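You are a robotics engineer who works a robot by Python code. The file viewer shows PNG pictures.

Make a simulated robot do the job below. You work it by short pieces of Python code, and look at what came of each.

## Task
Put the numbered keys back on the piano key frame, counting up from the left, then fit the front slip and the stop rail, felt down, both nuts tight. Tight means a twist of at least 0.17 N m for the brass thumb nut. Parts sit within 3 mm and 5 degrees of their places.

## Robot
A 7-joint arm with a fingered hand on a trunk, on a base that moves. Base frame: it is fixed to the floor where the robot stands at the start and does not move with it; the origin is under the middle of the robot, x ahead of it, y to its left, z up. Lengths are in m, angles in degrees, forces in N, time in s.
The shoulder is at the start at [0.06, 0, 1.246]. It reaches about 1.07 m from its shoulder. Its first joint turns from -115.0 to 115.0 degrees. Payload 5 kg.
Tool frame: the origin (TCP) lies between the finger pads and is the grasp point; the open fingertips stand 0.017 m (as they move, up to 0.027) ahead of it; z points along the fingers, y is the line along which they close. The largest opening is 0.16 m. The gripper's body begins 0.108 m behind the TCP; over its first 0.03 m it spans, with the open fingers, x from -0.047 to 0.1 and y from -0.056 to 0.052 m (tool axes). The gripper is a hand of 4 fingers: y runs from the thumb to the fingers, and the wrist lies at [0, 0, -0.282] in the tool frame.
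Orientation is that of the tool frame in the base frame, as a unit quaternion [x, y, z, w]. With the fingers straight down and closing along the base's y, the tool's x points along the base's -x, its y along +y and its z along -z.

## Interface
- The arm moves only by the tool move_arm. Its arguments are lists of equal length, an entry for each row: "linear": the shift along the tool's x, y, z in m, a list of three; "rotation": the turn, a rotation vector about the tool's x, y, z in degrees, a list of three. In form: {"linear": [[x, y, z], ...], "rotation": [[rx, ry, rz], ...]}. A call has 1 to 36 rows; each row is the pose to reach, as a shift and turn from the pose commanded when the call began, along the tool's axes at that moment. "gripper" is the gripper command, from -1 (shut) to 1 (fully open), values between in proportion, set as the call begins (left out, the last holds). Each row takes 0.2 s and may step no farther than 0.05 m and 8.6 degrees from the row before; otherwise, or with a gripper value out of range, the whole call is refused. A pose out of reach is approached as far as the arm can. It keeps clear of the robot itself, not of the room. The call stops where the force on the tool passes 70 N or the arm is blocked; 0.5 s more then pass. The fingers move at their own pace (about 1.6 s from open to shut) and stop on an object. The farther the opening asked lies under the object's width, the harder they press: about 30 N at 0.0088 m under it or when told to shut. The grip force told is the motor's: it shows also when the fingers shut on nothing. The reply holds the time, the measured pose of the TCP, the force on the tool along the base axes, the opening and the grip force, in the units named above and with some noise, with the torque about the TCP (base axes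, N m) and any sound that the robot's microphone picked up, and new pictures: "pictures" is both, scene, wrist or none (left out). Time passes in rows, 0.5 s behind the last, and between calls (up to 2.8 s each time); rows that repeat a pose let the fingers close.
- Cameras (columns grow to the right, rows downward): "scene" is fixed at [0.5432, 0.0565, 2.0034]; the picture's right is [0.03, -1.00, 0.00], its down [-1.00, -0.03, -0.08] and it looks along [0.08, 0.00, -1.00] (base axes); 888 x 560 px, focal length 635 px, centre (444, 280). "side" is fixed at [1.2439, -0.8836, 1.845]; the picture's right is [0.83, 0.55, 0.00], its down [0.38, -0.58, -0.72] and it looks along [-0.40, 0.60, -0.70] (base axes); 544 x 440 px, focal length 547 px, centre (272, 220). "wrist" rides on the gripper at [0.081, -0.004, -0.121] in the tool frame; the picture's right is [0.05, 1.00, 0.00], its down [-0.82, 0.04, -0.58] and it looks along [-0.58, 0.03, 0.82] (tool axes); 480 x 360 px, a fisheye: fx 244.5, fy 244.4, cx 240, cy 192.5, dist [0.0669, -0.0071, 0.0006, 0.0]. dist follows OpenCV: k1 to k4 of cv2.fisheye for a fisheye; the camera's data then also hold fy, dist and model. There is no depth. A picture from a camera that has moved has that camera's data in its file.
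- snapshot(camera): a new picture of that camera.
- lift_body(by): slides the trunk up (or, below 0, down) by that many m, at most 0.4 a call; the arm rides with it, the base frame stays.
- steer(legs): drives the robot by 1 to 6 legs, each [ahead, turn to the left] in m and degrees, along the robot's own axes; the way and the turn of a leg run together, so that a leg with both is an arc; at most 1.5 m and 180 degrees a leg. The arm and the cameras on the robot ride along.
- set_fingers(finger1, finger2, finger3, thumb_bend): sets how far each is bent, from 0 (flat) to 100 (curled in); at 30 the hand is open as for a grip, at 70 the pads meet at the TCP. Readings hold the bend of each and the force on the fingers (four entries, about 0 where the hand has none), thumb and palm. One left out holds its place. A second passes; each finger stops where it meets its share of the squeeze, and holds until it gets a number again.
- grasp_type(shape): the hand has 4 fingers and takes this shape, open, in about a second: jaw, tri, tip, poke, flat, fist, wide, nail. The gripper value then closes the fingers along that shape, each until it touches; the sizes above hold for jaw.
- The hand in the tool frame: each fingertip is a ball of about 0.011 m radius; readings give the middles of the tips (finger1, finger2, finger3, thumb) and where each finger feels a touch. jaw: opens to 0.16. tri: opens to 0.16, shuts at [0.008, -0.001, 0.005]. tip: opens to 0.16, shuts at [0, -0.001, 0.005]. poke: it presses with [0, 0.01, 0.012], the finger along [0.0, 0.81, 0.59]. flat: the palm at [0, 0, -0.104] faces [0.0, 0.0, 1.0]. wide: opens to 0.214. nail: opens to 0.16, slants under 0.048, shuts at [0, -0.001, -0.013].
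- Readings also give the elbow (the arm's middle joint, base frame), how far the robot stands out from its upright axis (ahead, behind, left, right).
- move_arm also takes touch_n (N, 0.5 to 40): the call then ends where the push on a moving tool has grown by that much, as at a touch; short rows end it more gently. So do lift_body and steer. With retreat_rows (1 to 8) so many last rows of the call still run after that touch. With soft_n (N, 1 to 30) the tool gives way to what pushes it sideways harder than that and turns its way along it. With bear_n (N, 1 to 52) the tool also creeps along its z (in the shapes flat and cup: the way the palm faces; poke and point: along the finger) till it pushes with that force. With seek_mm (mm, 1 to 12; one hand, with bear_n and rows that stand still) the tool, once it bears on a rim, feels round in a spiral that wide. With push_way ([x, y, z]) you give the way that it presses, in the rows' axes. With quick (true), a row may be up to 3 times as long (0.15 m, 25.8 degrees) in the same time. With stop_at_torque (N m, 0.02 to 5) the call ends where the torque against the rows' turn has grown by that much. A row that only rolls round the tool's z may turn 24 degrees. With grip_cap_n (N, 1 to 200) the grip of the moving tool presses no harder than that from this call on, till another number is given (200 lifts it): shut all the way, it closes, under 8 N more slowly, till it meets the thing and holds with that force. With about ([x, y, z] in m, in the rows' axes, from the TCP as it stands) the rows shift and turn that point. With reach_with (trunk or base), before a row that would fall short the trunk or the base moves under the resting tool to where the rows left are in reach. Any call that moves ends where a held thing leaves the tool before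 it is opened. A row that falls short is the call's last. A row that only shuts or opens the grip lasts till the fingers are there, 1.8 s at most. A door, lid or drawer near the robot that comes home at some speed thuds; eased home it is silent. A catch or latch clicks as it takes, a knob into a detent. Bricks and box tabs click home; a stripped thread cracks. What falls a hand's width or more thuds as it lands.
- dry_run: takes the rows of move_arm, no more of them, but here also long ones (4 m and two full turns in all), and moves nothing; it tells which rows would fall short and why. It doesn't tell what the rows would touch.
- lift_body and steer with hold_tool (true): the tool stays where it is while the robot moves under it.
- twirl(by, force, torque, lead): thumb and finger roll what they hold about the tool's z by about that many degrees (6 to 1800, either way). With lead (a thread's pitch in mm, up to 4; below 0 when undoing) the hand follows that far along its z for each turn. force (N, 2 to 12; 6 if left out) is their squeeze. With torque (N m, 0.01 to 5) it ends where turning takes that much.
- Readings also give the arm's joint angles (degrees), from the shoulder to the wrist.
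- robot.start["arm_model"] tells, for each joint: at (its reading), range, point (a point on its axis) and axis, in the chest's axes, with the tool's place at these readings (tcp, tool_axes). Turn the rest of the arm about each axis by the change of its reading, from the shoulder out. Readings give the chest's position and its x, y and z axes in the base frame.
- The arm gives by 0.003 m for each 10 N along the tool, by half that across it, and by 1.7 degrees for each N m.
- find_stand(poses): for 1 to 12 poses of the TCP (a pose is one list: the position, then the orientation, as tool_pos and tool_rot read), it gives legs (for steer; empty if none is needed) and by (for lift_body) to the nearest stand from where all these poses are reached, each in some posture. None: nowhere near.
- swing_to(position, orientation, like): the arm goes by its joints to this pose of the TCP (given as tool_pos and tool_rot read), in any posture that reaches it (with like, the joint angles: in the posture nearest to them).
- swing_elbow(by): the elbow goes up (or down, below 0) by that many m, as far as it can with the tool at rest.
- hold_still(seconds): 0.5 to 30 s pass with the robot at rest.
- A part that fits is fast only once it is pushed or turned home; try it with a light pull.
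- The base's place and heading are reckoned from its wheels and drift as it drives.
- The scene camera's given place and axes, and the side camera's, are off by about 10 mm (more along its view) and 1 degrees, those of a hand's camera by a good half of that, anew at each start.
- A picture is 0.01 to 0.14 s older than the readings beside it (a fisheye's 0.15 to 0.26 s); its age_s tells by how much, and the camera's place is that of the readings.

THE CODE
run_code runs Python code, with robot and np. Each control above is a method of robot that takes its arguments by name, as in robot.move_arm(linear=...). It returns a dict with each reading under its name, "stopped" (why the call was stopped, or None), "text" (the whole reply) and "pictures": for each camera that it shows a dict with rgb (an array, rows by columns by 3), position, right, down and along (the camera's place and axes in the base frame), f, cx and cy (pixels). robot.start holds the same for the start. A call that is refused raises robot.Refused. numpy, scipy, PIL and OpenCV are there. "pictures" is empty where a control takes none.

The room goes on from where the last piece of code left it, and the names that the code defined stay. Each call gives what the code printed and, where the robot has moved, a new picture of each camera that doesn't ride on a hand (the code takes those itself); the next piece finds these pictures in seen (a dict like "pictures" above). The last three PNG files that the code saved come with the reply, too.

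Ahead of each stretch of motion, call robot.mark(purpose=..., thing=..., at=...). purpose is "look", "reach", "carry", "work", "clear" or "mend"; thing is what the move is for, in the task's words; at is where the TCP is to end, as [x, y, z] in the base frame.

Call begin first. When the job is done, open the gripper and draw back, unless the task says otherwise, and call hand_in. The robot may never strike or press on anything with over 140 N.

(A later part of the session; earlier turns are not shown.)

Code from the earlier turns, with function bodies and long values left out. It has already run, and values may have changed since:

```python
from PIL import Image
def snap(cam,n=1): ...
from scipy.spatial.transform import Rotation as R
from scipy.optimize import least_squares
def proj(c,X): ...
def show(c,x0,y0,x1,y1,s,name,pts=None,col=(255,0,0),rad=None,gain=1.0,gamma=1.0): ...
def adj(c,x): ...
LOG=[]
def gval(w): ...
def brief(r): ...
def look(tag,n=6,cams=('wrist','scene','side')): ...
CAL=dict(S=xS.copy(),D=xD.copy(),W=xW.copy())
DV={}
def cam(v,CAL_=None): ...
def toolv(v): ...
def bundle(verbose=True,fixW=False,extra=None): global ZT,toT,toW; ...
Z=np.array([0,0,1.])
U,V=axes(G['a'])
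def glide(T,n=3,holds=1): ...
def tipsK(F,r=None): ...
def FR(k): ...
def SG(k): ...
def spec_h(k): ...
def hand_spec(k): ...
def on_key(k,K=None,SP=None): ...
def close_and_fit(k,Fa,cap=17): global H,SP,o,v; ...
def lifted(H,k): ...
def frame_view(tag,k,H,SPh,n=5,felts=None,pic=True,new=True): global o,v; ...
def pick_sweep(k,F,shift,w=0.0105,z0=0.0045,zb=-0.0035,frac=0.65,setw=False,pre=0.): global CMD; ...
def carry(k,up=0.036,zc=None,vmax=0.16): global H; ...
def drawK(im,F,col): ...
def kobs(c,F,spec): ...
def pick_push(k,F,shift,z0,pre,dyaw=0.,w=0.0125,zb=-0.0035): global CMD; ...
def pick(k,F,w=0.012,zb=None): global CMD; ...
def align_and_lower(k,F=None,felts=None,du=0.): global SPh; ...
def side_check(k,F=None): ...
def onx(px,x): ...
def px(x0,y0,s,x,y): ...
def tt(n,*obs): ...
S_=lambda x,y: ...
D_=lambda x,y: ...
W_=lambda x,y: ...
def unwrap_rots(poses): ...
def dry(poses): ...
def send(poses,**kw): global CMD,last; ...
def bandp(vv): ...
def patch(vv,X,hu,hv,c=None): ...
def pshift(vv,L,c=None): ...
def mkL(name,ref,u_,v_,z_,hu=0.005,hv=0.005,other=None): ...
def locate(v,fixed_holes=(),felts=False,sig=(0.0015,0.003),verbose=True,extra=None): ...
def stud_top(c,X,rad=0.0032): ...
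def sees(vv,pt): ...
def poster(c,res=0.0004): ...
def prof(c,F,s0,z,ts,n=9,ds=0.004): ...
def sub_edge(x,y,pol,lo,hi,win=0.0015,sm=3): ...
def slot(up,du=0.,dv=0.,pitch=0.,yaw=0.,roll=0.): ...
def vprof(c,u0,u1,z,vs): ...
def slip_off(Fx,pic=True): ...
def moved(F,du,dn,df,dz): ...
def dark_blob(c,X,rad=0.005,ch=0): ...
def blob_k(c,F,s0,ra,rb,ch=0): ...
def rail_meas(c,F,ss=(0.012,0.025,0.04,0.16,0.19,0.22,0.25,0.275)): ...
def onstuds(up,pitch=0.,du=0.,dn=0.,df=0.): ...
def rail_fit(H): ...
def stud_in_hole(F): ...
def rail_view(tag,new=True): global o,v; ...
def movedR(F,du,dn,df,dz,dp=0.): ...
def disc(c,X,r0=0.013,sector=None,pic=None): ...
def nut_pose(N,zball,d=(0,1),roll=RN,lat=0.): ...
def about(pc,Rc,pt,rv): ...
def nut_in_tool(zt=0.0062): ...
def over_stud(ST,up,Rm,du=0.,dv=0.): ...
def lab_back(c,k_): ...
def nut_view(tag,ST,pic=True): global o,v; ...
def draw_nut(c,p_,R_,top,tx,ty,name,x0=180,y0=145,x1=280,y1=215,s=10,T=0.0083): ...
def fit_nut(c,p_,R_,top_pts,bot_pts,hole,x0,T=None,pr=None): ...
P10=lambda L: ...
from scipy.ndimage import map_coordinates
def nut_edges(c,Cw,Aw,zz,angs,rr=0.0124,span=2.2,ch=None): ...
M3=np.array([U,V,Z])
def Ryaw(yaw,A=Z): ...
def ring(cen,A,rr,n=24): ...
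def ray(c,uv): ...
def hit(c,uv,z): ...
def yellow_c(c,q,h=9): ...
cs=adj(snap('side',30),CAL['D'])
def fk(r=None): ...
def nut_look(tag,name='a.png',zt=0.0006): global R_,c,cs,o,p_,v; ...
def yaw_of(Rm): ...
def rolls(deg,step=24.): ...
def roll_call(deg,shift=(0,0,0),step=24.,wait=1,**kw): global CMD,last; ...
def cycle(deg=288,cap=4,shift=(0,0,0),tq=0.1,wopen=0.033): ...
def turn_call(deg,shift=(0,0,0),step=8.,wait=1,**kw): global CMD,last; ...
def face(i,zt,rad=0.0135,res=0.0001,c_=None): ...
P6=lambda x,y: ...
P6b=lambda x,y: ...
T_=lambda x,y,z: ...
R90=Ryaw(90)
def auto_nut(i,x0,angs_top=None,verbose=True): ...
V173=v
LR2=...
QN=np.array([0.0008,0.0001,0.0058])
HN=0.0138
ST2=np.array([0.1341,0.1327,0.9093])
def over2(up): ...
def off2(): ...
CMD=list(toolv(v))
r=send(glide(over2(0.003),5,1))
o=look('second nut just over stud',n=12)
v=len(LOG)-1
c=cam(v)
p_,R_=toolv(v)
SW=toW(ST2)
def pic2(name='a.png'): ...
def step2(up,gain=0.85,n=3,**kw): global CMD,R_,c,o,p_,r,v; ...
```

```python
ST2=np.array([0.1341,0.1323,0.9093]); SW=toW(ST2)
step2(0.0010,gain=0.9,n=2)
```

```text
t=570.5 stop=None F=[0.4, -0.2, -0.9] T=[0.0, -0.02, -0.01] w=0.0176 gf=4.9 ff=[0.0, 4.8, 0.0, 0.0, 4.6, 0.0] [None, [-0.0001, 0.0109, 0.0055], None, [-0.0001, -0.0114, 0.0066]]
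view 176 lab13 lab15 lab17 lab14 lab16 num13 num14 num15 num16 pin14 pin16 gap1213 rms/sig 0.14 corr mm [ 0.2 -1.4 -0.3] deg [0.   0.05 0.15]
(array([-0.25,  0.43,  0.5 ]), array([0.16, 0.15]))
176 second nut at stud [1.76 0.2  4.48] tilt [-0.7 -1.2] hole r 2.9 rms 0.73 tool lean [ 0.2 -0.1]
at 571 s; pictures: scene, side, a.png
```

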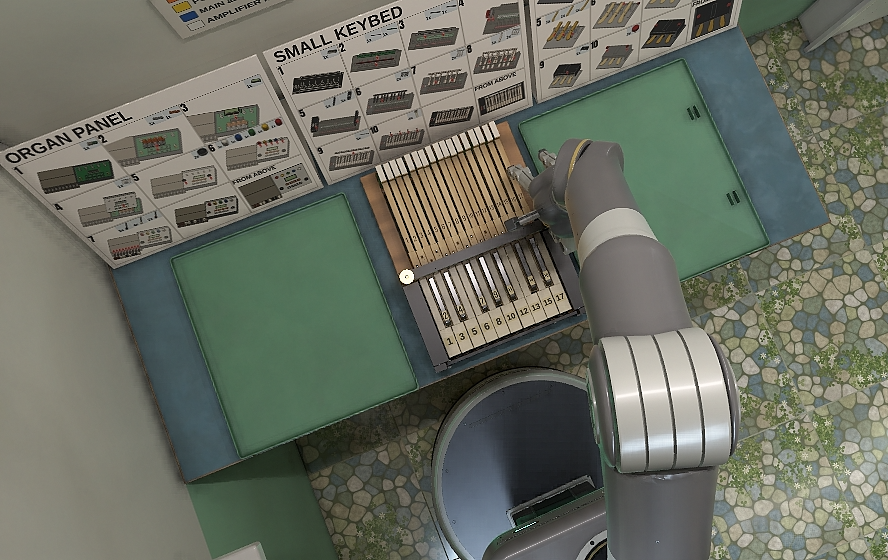

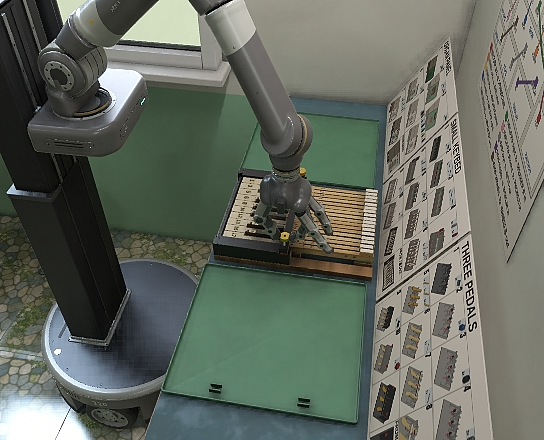

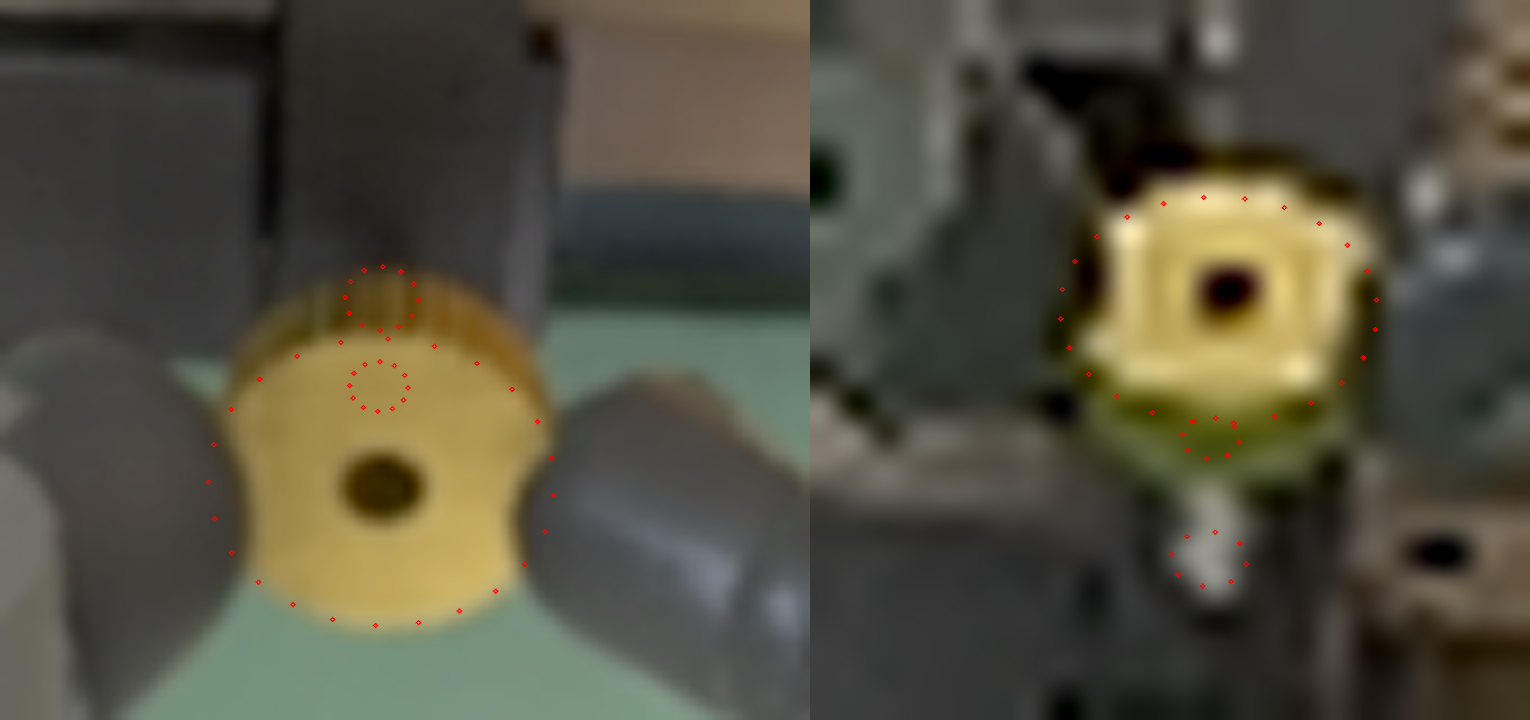

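```python
QN=np.array([0.00125,0.00015,0.0051]); print(off2())
CMD=list(toolv(v)); p0,R0=CMD; dl=0.0006*U-0.0003*V
rows=[(p0+dl*min(1,(k+1)/1.5)-0.001*(k+.5)*Z,R0) for k in range(6)]
r=send(rows,touch_n=2.0); print(brief(r),r.get('touch'),r['fingertips'])
pv=v; o=look('second nut on stud',n=12); v=len(LOG)-1; DV[v]=DV[pv].copy(); locate(v,sig=(0.006,0.006)); c=cam(v); p_,R_=toolv(v); print(off2()); auto_nut(v,QN); pic2()
```

```text
(array([-0.7 ,  0.47,  1.2 ]), array([0.16, 0.15]))
t=572.0 stop=None F=[-0.5, -0.9, -1.0] T=[0.0, 0.02, 0.01] w=0.0176 gf=5.1 ff=[0.0, 4.9, 0.0, 0.1, 4.7, 0.1] [None, [0.0002, 0.0113, 0.0062], None, [0.0001, -0.0108, 0.0054]] [[0.0304, 0.1001, 0.002], [0.0005, 0.0187, 0.0054], [-0.0301, 0.1059, -0.0003], [-0.0001, -0.0224, 0.0041]]
view 177 lab13 lab15 lab17 lab14 lab16 num13 num14 num15 num16 pin14 pin16 gap1213 rms/sig 0.15 corr mm [0.3 0.  0.6] deg [0.06 0.02 0.12]
(array([-0.09, -0.13, -2.56]), array([0.16, 0.1 ]))
177 second nut on stud [1.92 0.22 4.23] tilt [-0.7 -1.3] hole r 2.83 rms 0.68 tool lean [ 0.2 -0.1]
at 572 s; pictures: scene, side, a.png
```

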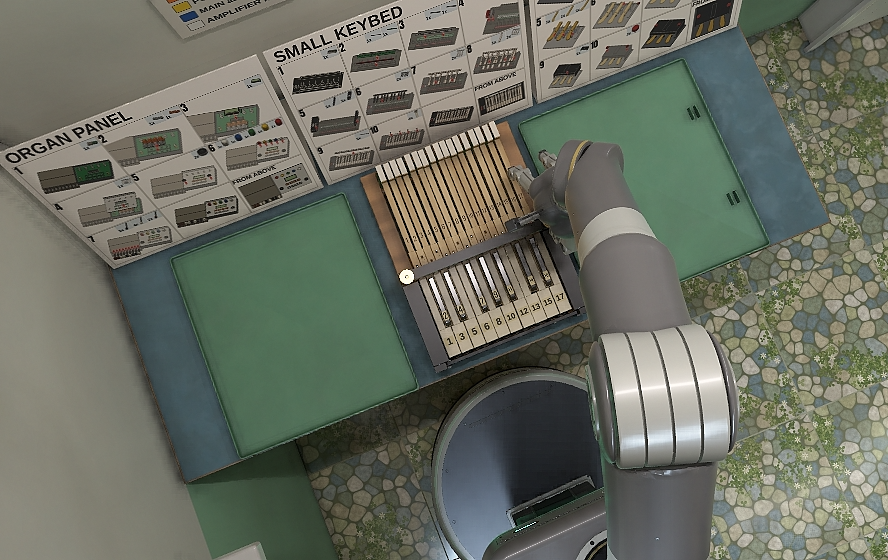

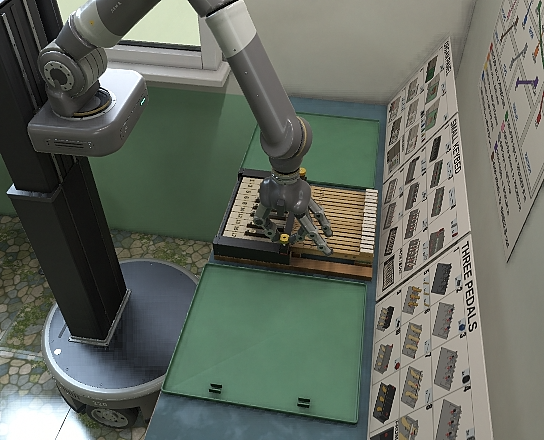

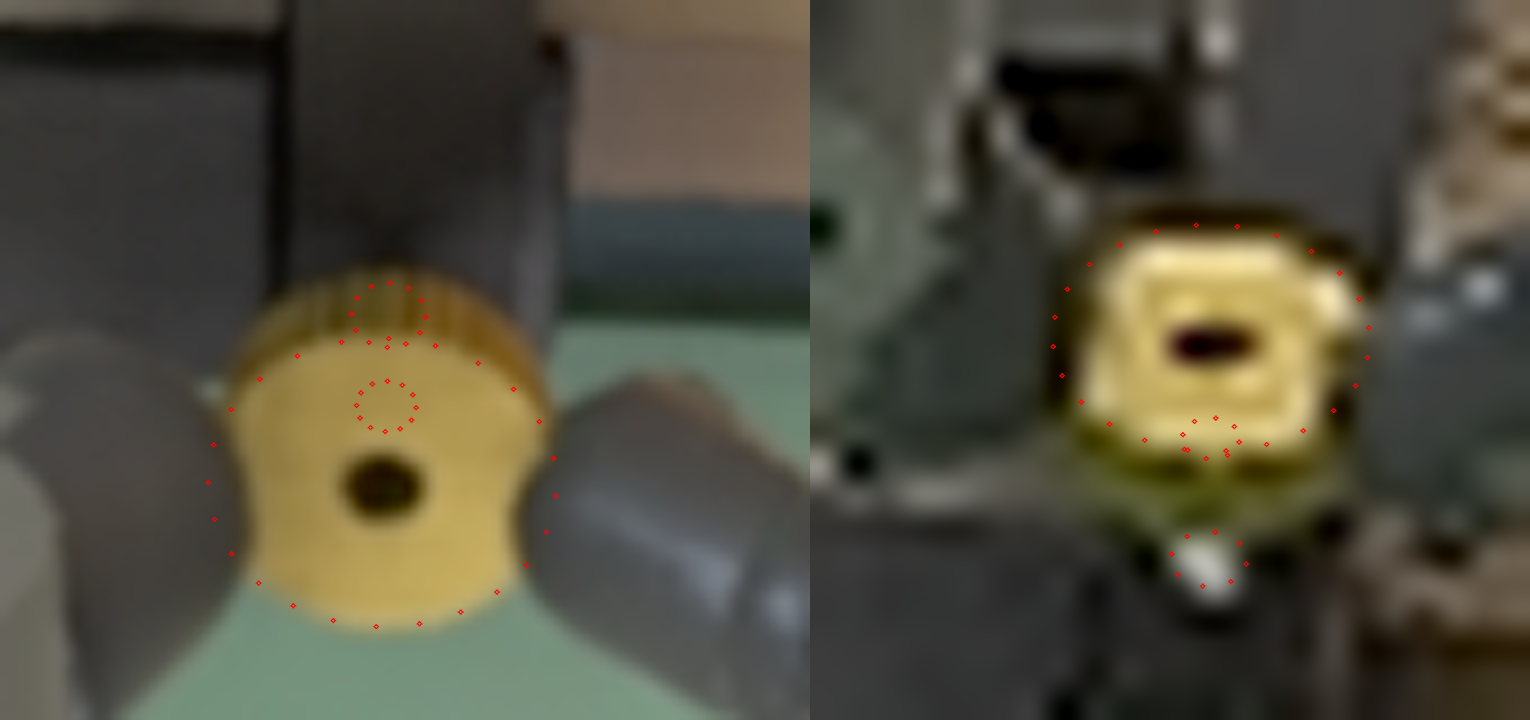

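```python
CMD=list(toolv(v)); p0,R0=CMD; dl=0.0002*V
rows=[(p0+dl-0.001*(k+1)*Z,R0) for k in range(4)]
r=send(rows,touch_n=1.6); print(brief(r),r.get('touch'),r['fingertips'])
pv=v; o=look('second nut on stud',n=12); v=len(LOG)-1; DV[v]=DV[pv].copy(); locate(v,sig=(0.006,0.006)); c=cam(v); p_,R_=toolv(v); print(off2()); auto_nut(v,QN); pic2()
```

```text
t=573.3 stop=None F=[0.6, 0.3, -0.1] T=[0.04, -0.04, 0.01] w=0.0176 gf=4.8 ff=[0.1, 5.5, 0.0, 0.0, 4.5, 0.0] [None, [0.0, 0.0104, 0.0064], None, [0.0002, -0.0109, 0.0059]] [[0.0304, 0.1001, 0.002], [0.0005, 0.0187, 0.0054], [-0.0301, 0.1059, -0.0003], [-0.0001, -0.0224, 0.0041]]
view 178 lab13 lab15 lab17 lab14 lab16 num13 num14 num15 num16 pin14 pin16 gap1213 rms/sig 0.16 corr mm [-1.8  0.9 -0.2] deg [0.   0.05 0.09]
(array([-0.01,  0.3 , -7.63]), array([0.2 , 0.17]))
178 second nut on stud [2.04 0.17 4.06] tilt [-0.8 -2.1] hole r 2.95 rms 0.7 tool lean [ 0.2 -0.2]
at 573 s; pictures: scene, side, a.png
```

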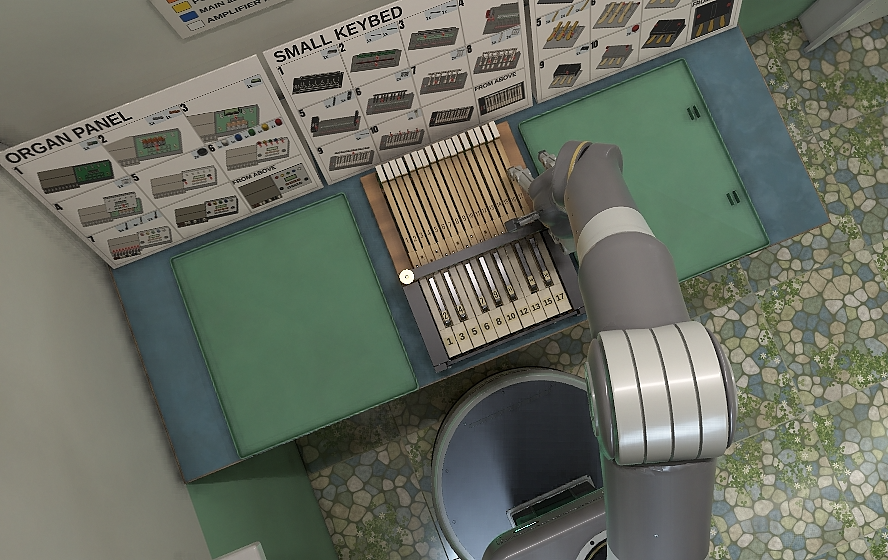

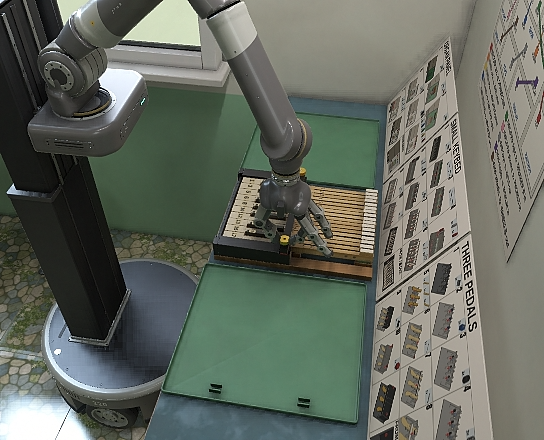

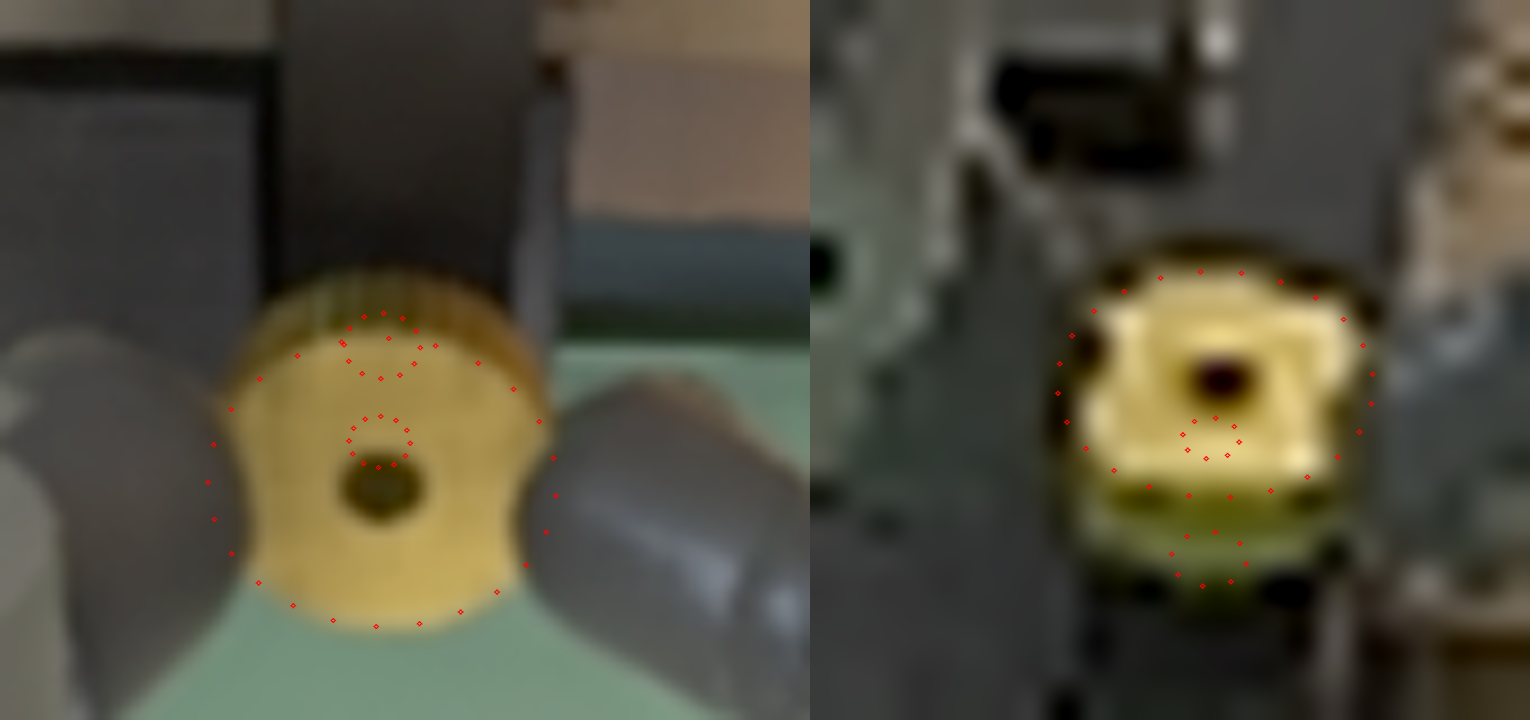

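```python
print(np.round(toT(p_)*1000,1)); CMD=list(toolv(v))
robot.mark(purpose='work',thing='second thumb nut',at=[float(a) for a in toW(ST2+[0,0,0.0077])])
r=roll_call(-108,shift=(0.0012,0.0002,float(p_[2]-0.9172)),wait=2,gripper=gval(0.033))
o=look('second nut free',n=12); v=len(LOG)-1; DV.setdefault(v,np.zeros(6)); c=cam(v); p_,R_=toolv(v); print(np.round(toT(p_)*1000,1)); x=auto_nut(v,np.array([0,0,0.003]))
draw_nut(c,p_,R_,(0,0,0.003),0,0,'a.png',185,150,285,220,T=0.009)
```

```text
[135.3 132.4 920.6]
-108 t=575.3 stop=None F=[-1.0, 0.1, 0.0] T=[0.03, -0.01, -0.02] w=0.0314 gf=0.0 ff=[0.0, 0.1, 0.0, 0.0, 0.1, 0.0] pos [0.7625, -0.1249, 0.9178] yaw -19 j7 -123.1 
[136.4 132.  917.9]
179 second nut free [0.33 0.97 3.08] tilt [0.4 0.3] hole r 2.93 rms 0.6 tool lean [-0.1  0.3]
at 575 s; pictures: scene, side, a.png
```

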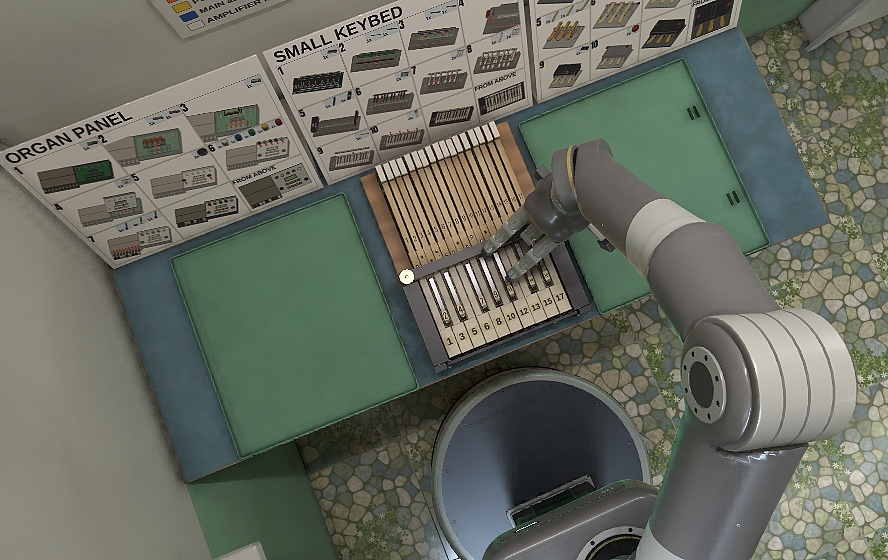

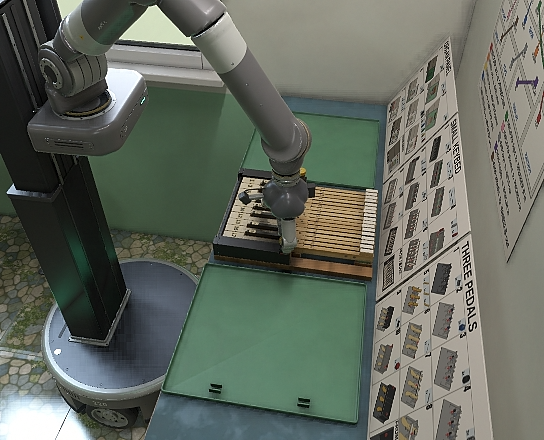

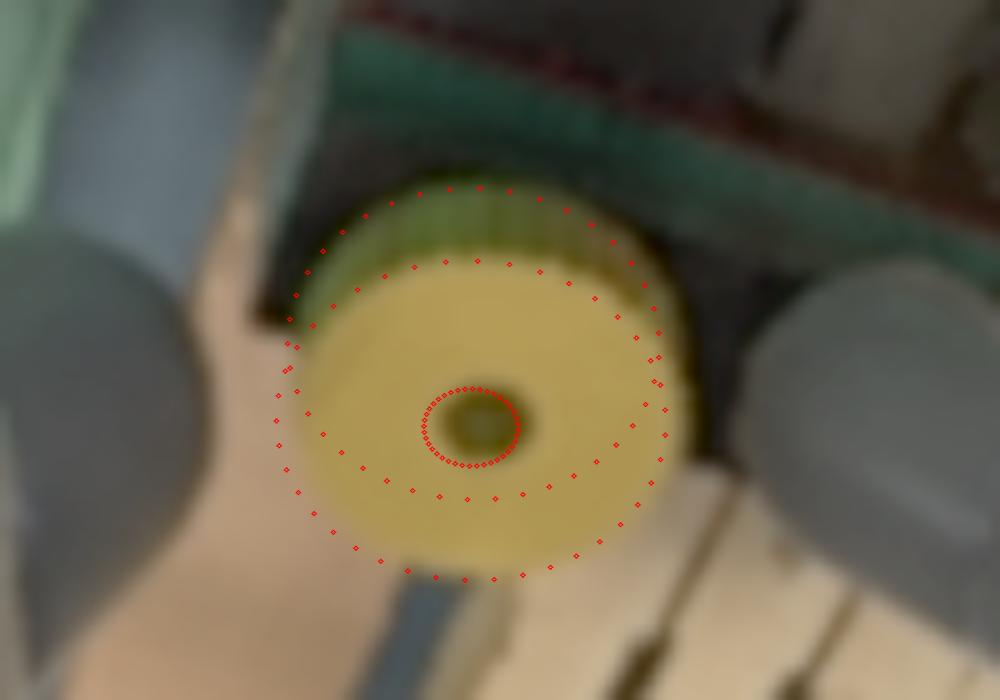

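```python
def nut_look2(tag,zt):
    global o,v,c,p_,R_,cs
    o=look(tag,n=10); v=len(LOG)-1; DV.setdefault(v,np.zeros(6)); c=cam(v); p_,R_=toolv(v); x=auto_nut(v,np.array([0,0,zt]))
    a=show(c,195,152,275,218,7,None,gamma=.7); cs=adj(snap('side',16),CAL['D']); q2=proj(cs,SW)[0]
    b=show(cs,int(q2[0])-10,int(q2[1])-10,int(q2[0])+11,int(q2[1])+11,22,None,gamma=.8,pts=proj(cs,ring(SW,Z,0.0124)))
    print('   tool',np.round(toT(p_)*1000,1),'nut top z %.1f'%((p_[2]-x[2])*1000)); return np.hstack([a,b])
an=[0.,0.]+list(rolls(288,18.)); sh=[[0,0.0006,0.],[0,0.0006,0.]]+[[0,0.0006,0.0007]]*(len(an)-2); an.insert(2,0.); sh.insert(2,[0,0.0006,0.0007])
r=robot.move_arm(linear=sh,rotation=[[0,0,float(a)] for a in an],gripper=gval(0.012),grip_cap_n=4,stop_at_torque=0.1,pictures='wrist'); last=r; print(r['text'])
Image.fromarray(nut_look2('nut2 stroke 1',0.0035)).save('a.png')
```

```text
time_s: 580.2
tool_pos: [0.7625, -0.1235, 0.9165]
tool_rot: [0.837, -0.547, 0.002, 0.003]
contact_force: [0.5, 0.6, 0.5]
wrist_torque: [0.03, 0.03, 0.04]
grip_width: 0.021
gripper_force: 4.2
shape: tip
bend: [19.0, 66.0, 10.0, 65.0]
finger forces: [0.1, 3.2, 0.1, 0.1, 2.7, 0.0]
fingertips: [[0.0301, 0.1046, -0.0007], [-0.0004, 0.0197, 0.0059], [-0.0298, 0.1145, -0.0061], [-0.0003, -0.0217, 0.0038]]
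touch: [-, [-0.0017, 0.0114, 0.0058], -, [0.0009, -0.0123, 0.004]]
joint angles: [-25.2, 60.8, -57.3, 105.5, 47.4, 63.3, 101.1]
elbow: [0.4792, 0.053, 1.4134]
joints allow a turn about the tool's z of: [90.0, -360.0]
trunk travel left (down, up): [-0.852, 0.138]
robot x, y, heading: [0.1787, -0.2201, 25.0]
stands out: [0.646, 0.302, 0.345, 0.345]
chest position: [0.1799, -0.2189, 1.2443]
chest axes: [[0.9059, 0.4235, -0.0001], [-0.4235, 0.9059, 0.0], [0.0001, 0.0, 1.0]]
180 nut2 stroke 1 [0.05 0.36 2.39] tilt [ 0.5 -0.5] hole r 2.93 rms 0.69 tool lean [-0.3 -0.2]
   tool [135.  132.5 916.3] nut top z 914.0
at 580 s; pictures: scene, side, a.png
```

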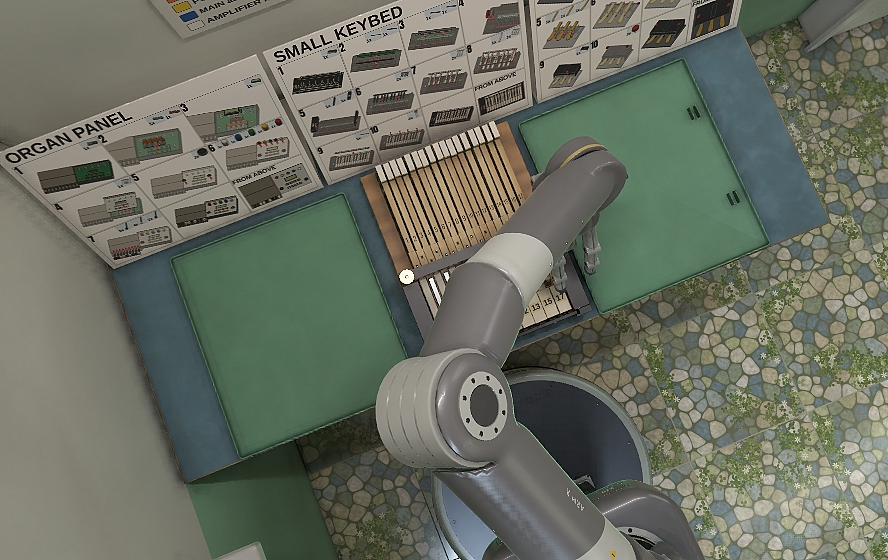

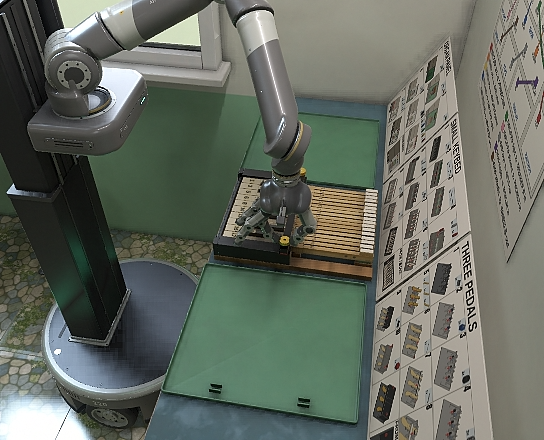

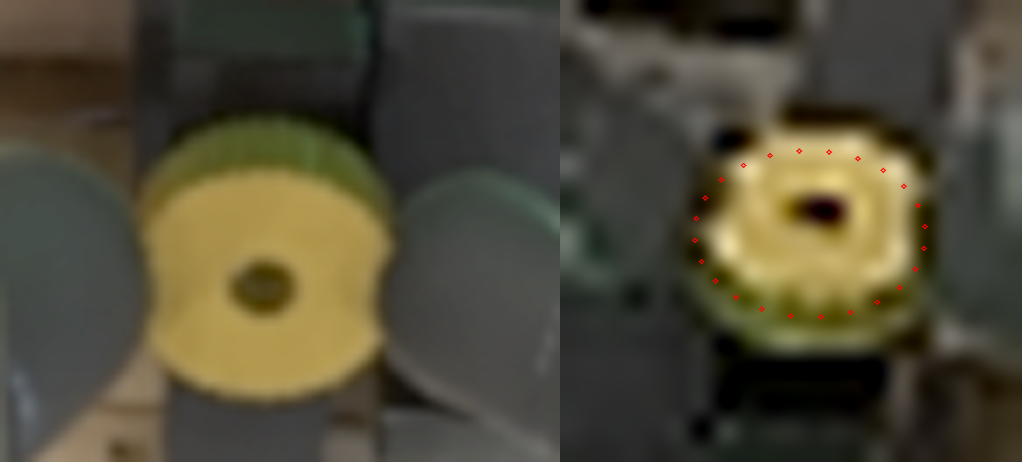

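```python
ims=[]; zt=0.0032
for k in range(3):
    r=cycle(tq=0.08,wopen=0.031); ims.append(nut_look2('nut2 stroke %d'%(k+2),zt)); zt+=0.001
    if r['stopped']: break
Image.fromarray(np.vstack(ims)).save('a.png')
```

```text
-288 t=584.1 stop=None F=[-0.6, -0.1, 0.0] T=[0.04, -0.02, 0.02] w=0.0311 gf=0.0 ff=[0.0, 0.0, 0.0, 0.0, 0.0, 0.0] pos [0.762, -0.1238, 0.9168] yaw -19 j7 -123.2 
+288 t=588.2 stop=None F=[0.4, 1.2, -0.7] T=[0.02, -0.01, 0.04] w=0.0167 gf=3.7 ff=[0.1, 3.6, 0.1, 0.0, 3.8, 0.0] pos [0.7622, -0.1237, 0.9168] yaw -90 j7 101.5 
     [None, [-0.0009, 0.0117, 0.0064], None, [0.0017, -0.012, 0.0043]] [0.0005, 0.0195, 0.0074] [0.0005, -0.0223, 0.0039]
181 nut2 stroke 2 [ 0.34 -0.07  3.11] tilt [ 0.2 -0.3] hole r 2.95 rms 0.65 tool lean [-0.2 -0.3]
   tool [135.6 132.1 917.6] nut top z 914.5
-288 t=592.2 stop=None F=[-0.6, 0.0, 0.0] T=[0.03, -0.01, 0.04] w=0.0327 gf=0.0 ff=[0.0, 0.0, 0.0, 0.0, 0.1, 0.0] pos [0.7625, -0.1237, 0.916] yaw -19 j7 -123.7 
+288 t=596.2 stop=None F=[2.8, -1.3, -0.2] T=[-0.02, -0.06, 0.0] w=0.0191 gf=3.8 ff=[0.1, 2.9, 0.0, 0.0, 4.5, 0.0] pos [0.7618, -0.124, 0.9168] yaw -90 j7 100.9 
     [None, [-0.0009, 0.0117, 0.0058], None, [0.0022, -0.011, 0.0065]] [0.0001, 0.0196, 0.0058] [-0.0001, -0.0221, 0.0037]
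182 nut2 stroke 3 [0.68 0.82 3.84] tilt [-0.  -0.3] hole r 2.95 rms 0.53 tool lean [-0.2 -0.1]
   tool [135.2 133.1 916.2] nut top z 912.4
-288 t=600.3 stop=None F=[0.2, -0.1, 0.0] T=[0.01, -0.02, 0.0] w=0.0318 gf=0.2 ff=[0.0, 0.0, 0.0, 0.1, 0.1, 0.0] pos [0.7619, -0.123, 0.9174] yaw -19 j7 -123.6 
+288 t=604.4 stop=None F=[0.5, -0.3, 0.6] T=[0.03, 0.01, 0.06] w=0.0199 gf=3.0 ff=[0.1, 2.7, 0.0, 0.0, 3.7, 0.1] pos [0.7619, -0.1241, 0.9169] yaw -90 j7 100.5 
     [None, [-0.0007, 0.0111, 0.0069], None, [0.002, -0.0119, 0.007]] [-0.0004, 0.0192, 0.006] [-0.0003, -0.0215, 0.0038]
183 nut2 stroke 4 [0.62 0.36 5.12] tilt [-0.3 -0.3] hole r 3.07 rms 0.76 tool lean [-0.2 -0.3]
   tool [133.8 133.4 918.4] nut top z 913.3
at 604 s; pictures: scene, side, a.png
```

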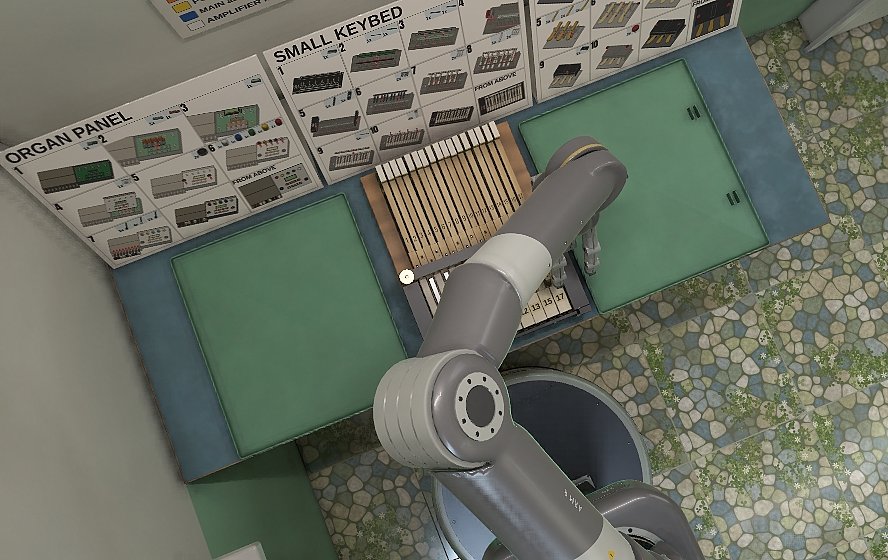

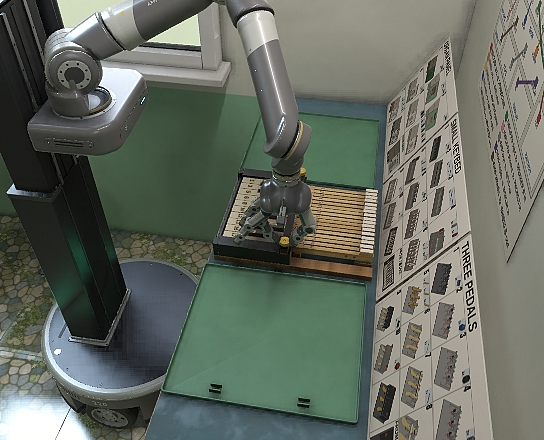

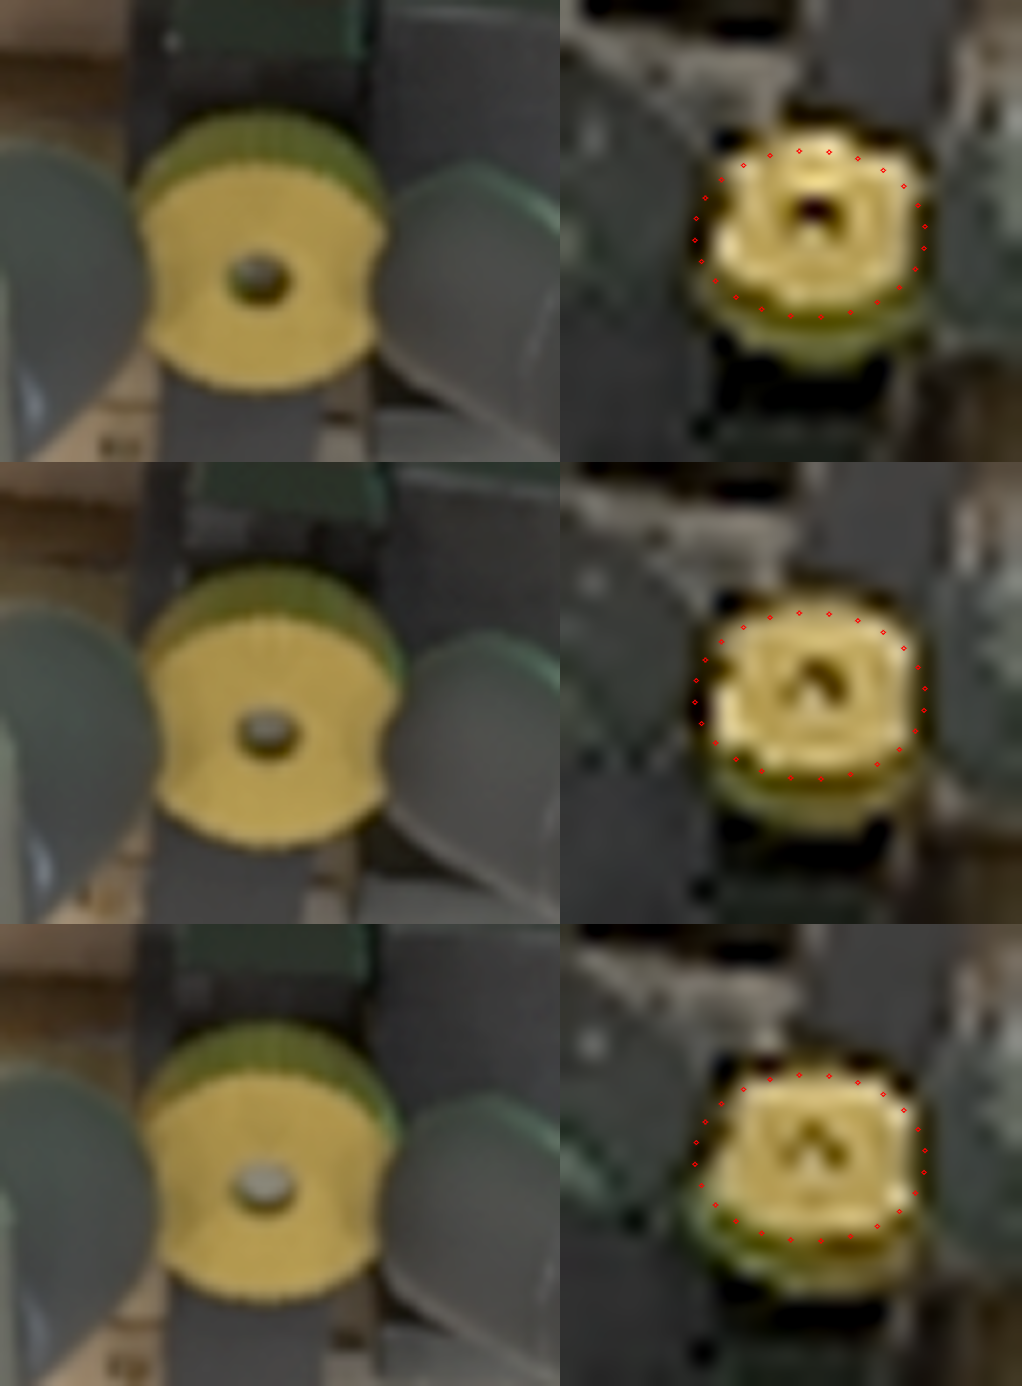

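```python
ims=[]; zt=0.0058
for k in range(2):
    r=cycle(tq=0.07,wopen=0.030); ims.append(nut_look2('nut2 stroke %d'%(k+5),zt)); zt+=0.0008
    if r['stopped']: break
ims.append(np.hstack([show(cam(161),195,152,275,218,7,None,gamma=.7),show(cam(157),195,152,261,218,7,None,gamma=.7)]))
Image.fromarray(np.vstack(ims)).save('a.png')
```

```text
-288 t=608.3 stop=None F=[0.7, 0.3, 0.6] T=[0.0, 0.01, 0.0] w=0.0299 gf=0.1 ff=[0.0, 0.0, 0.0, 0.0, 0.0, 0.0] pos [0.7622, -0.1242, 0.9164] yaw -19 j7 -124.4 
+288 t=612.4 stop=None F=[0.8, -0.3, 1.9] T=[-0.01, -0.01, 0.03] w=0.0188 gf=3.9 ff=[0.0, 3.3, 0.0, 0.1, 4.5, 0.0] pos [0.762, -0.1236, 0.9168] yaw -90 j7 101.0 
     [None, [-0.0006, 0.0114, 0.0075], None, [0.0009, -0.0112, 0.0081]] [0.0004, 0.0198, 0.0059] [0.0006, -0.021, 0.0046]
184 nut2 stroke 5 [0.59 0.83 5.69] tilt [ 0.7 -0.7] hole r 3.22 rms 0.92 tool lean [-0.4 -0.2]
   tool [134.  133.5 916.6] nut top z 910.9
-288 t=616.6 stop=None F=[0.1, -0.4, 0.0] T=[0.0, -0.02, 0.0] w=0.0306 gf=0.1 ff=[0.0, 0.0, 0.0, 0.0, 0.0, 0.0] pos [0.7616, -0.1245, 0.9166] yaw -18 j7 -124.0 
+288 t=620.4 stop=None F=[-1.4, -0.2, 5.0] T=[-0.03, 0.04, 0.02] w=0.0190 gf=3.8 ff=[0.0, 4.4, 0.1, 0.0, 2.5, 0.1] pos [0.7618, -0.1241, 0.9187] yaw -90 j7 101.0 
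     [None, [0.0016, 0.012, 0.011], None, [-0.0016, -0.0119, 0.011]] [0.0003, 0.0191, 0.0054] [0.0001, -0.0198, 0.0038]
185 nut2 stroke 6 [0.37 0.68 7.07] tilt [ 1.8 -0.1] hole r 2.33 rms 1.62 tool lean [-0.5 -0.1]
   tool [136.2 131.8 921.3] nut top z 914.2
at 620 s; pictures: scene, side, a.png
```

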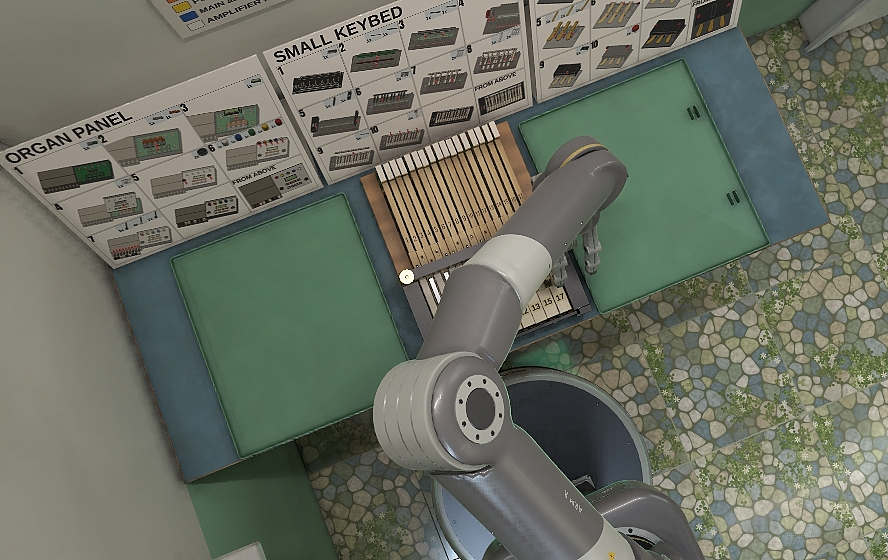

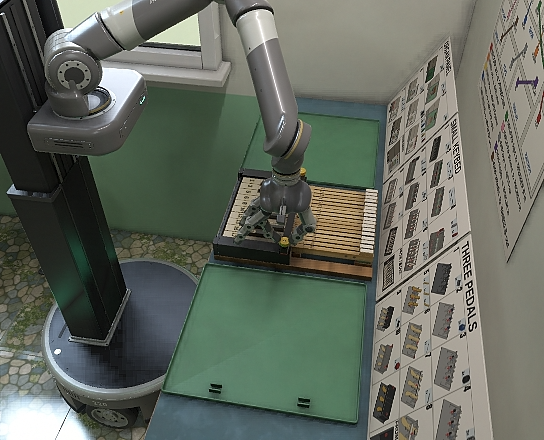

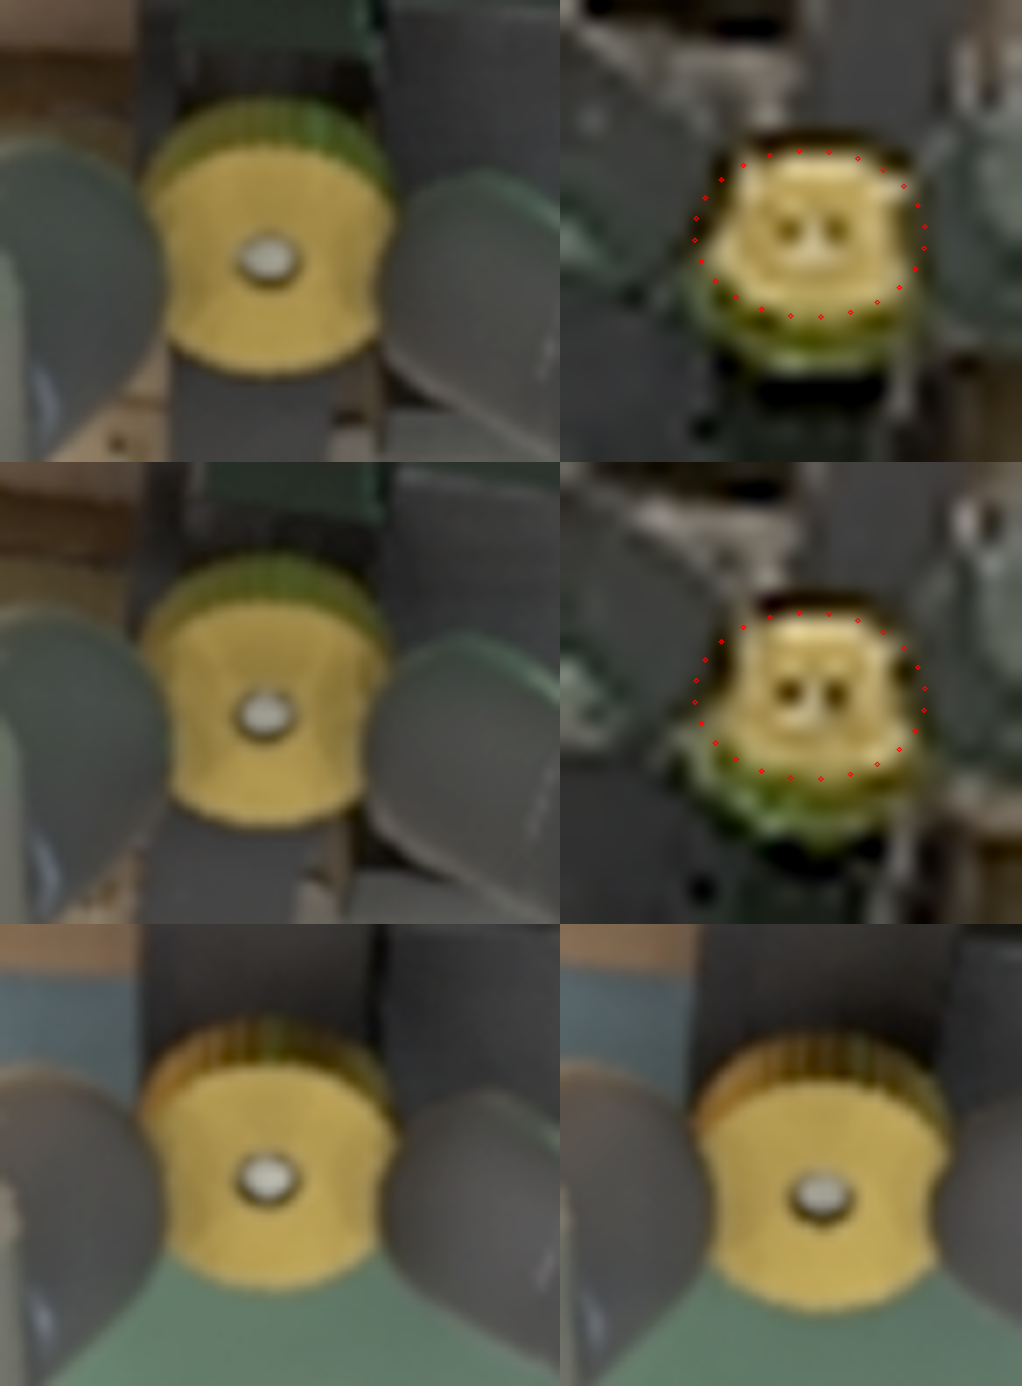

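```python
robot.mark(purpose='work',thing='second thumb nut',at=[0.762,-0.124,0.9105])
r=turn_call(-18,shift=(0.0003,0.0005,0.0060),step=4.5,wait=2,gripper=gval(0.031))
im0=nut_look2('deep round nut 2',0.001)
x=auto_nut(v,np.array([0,0,0.001]),verbose=False)
if abs(x[0])<0.002 and abs(x[1])<0.002 and -0.001<x[2]<0.003 and max(r['finger forces'])<0.5:
    r=turn_call(36,step=2.4,wait=3,gripper=-1,grip_cap_n=30,stop_at_torque=0.28); print(r['text'])
Image.fromarray(np.vstack([im0,nut_look2('nut2 tighten 1',0.001)])).save('a.png')
```

```text
-18 t=623.8 stop=None F=[-0.1, -0.1, 0.5] T=[-0.01, 0.0, 0.03] w=0.0306 gf=0.1 ff=[0.0, 0.1, 0.0, 0.0, 0.0, 0.0] pos [0.7629, -0.1253, 0.9115] yaw -108.4 j7 85.5  None
186 deep round nut 2 [ 0.67 -0.06  0.24] tilt [ 0.7 -0.7] hole r 2.9 rms 1.9 tool lean [-0.4 -0.4]
   tool [134.5 132.7 911. ] nut top z 910.8
 +36 t=629.2 stop=None F=[-0.5, 3.0, 0.0] T=[-0.02, 0.06, 0.16] w=0.0183 gf=29.8 ff=[0.0, 27.7, 0.0, 0.0, 27.7, 0.0] pos [0.763, -0.1251, 0.9111] yaw -72.6 j7 115.7  [None, [-0.0008, 0.0106, 0.006], None, [0.0015, -0.0118, 0.0025]]
time_s: 629.2
tool_pos: [0.763, -0.1251, 0.9111]
tool_rot: [0.743, -0.669, 0.001, 0.004]
contact_force: [-0.5, 3.0, 0.0]
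wrist_torque: [-0.02, 0.06, 0.16]
grip_width: 0.0183
gripper_force: 29.8
shape: tip
bend: [24.0, 67.0, 23.0, 65.0]
finger forces: [0.0, 27.7, 0.0, 0.0, 27.7, 0.0]
fingertips: [[0.0302, 0.0979, 0.0049], [0.0002, 0.0182, 0.0055], [-0.03, 0.0996, 0.0028], [0.0002, -0.0207, 0.0029]]
touch: [-, [-0.0008, 0.0106, 0.006], -, [0.0015, -0.0118, 0.0025]]
joint angles: [-27.1, 64.4, -60.5, 105.4, 50.4, 66.8, 115.7]
elbow: [0.4791, 0.0672, 1.3939]
joints allow a turn about the tool's z of: [70.0, -360.0]
trunk travel left (down, up): [-0.853, 0.137]
robot x, y, heading: [0.1787, -0.2201, 25.0]
stands out: [0.646, 0.302, 0.345, 0.345]
chest position: [0.1792, -0.2184, 1.2445]
chest axes: [[0.9058, 0.4236, -0.0002], [-0.4236, 0.9058, -0.0003], [0.0001, 0.0004, 1.0]]
187 nut2 tighten 1 [-0.49  0.17 -0.18] tilt [-0.7 -1.4] hole r 3.17 rms 1.53 tool lean [-0.3 -0.2]
   tool [134.8 131.4 909.9] nut top z 910.1
at 629 s; pictures: scene, side, a.png
```

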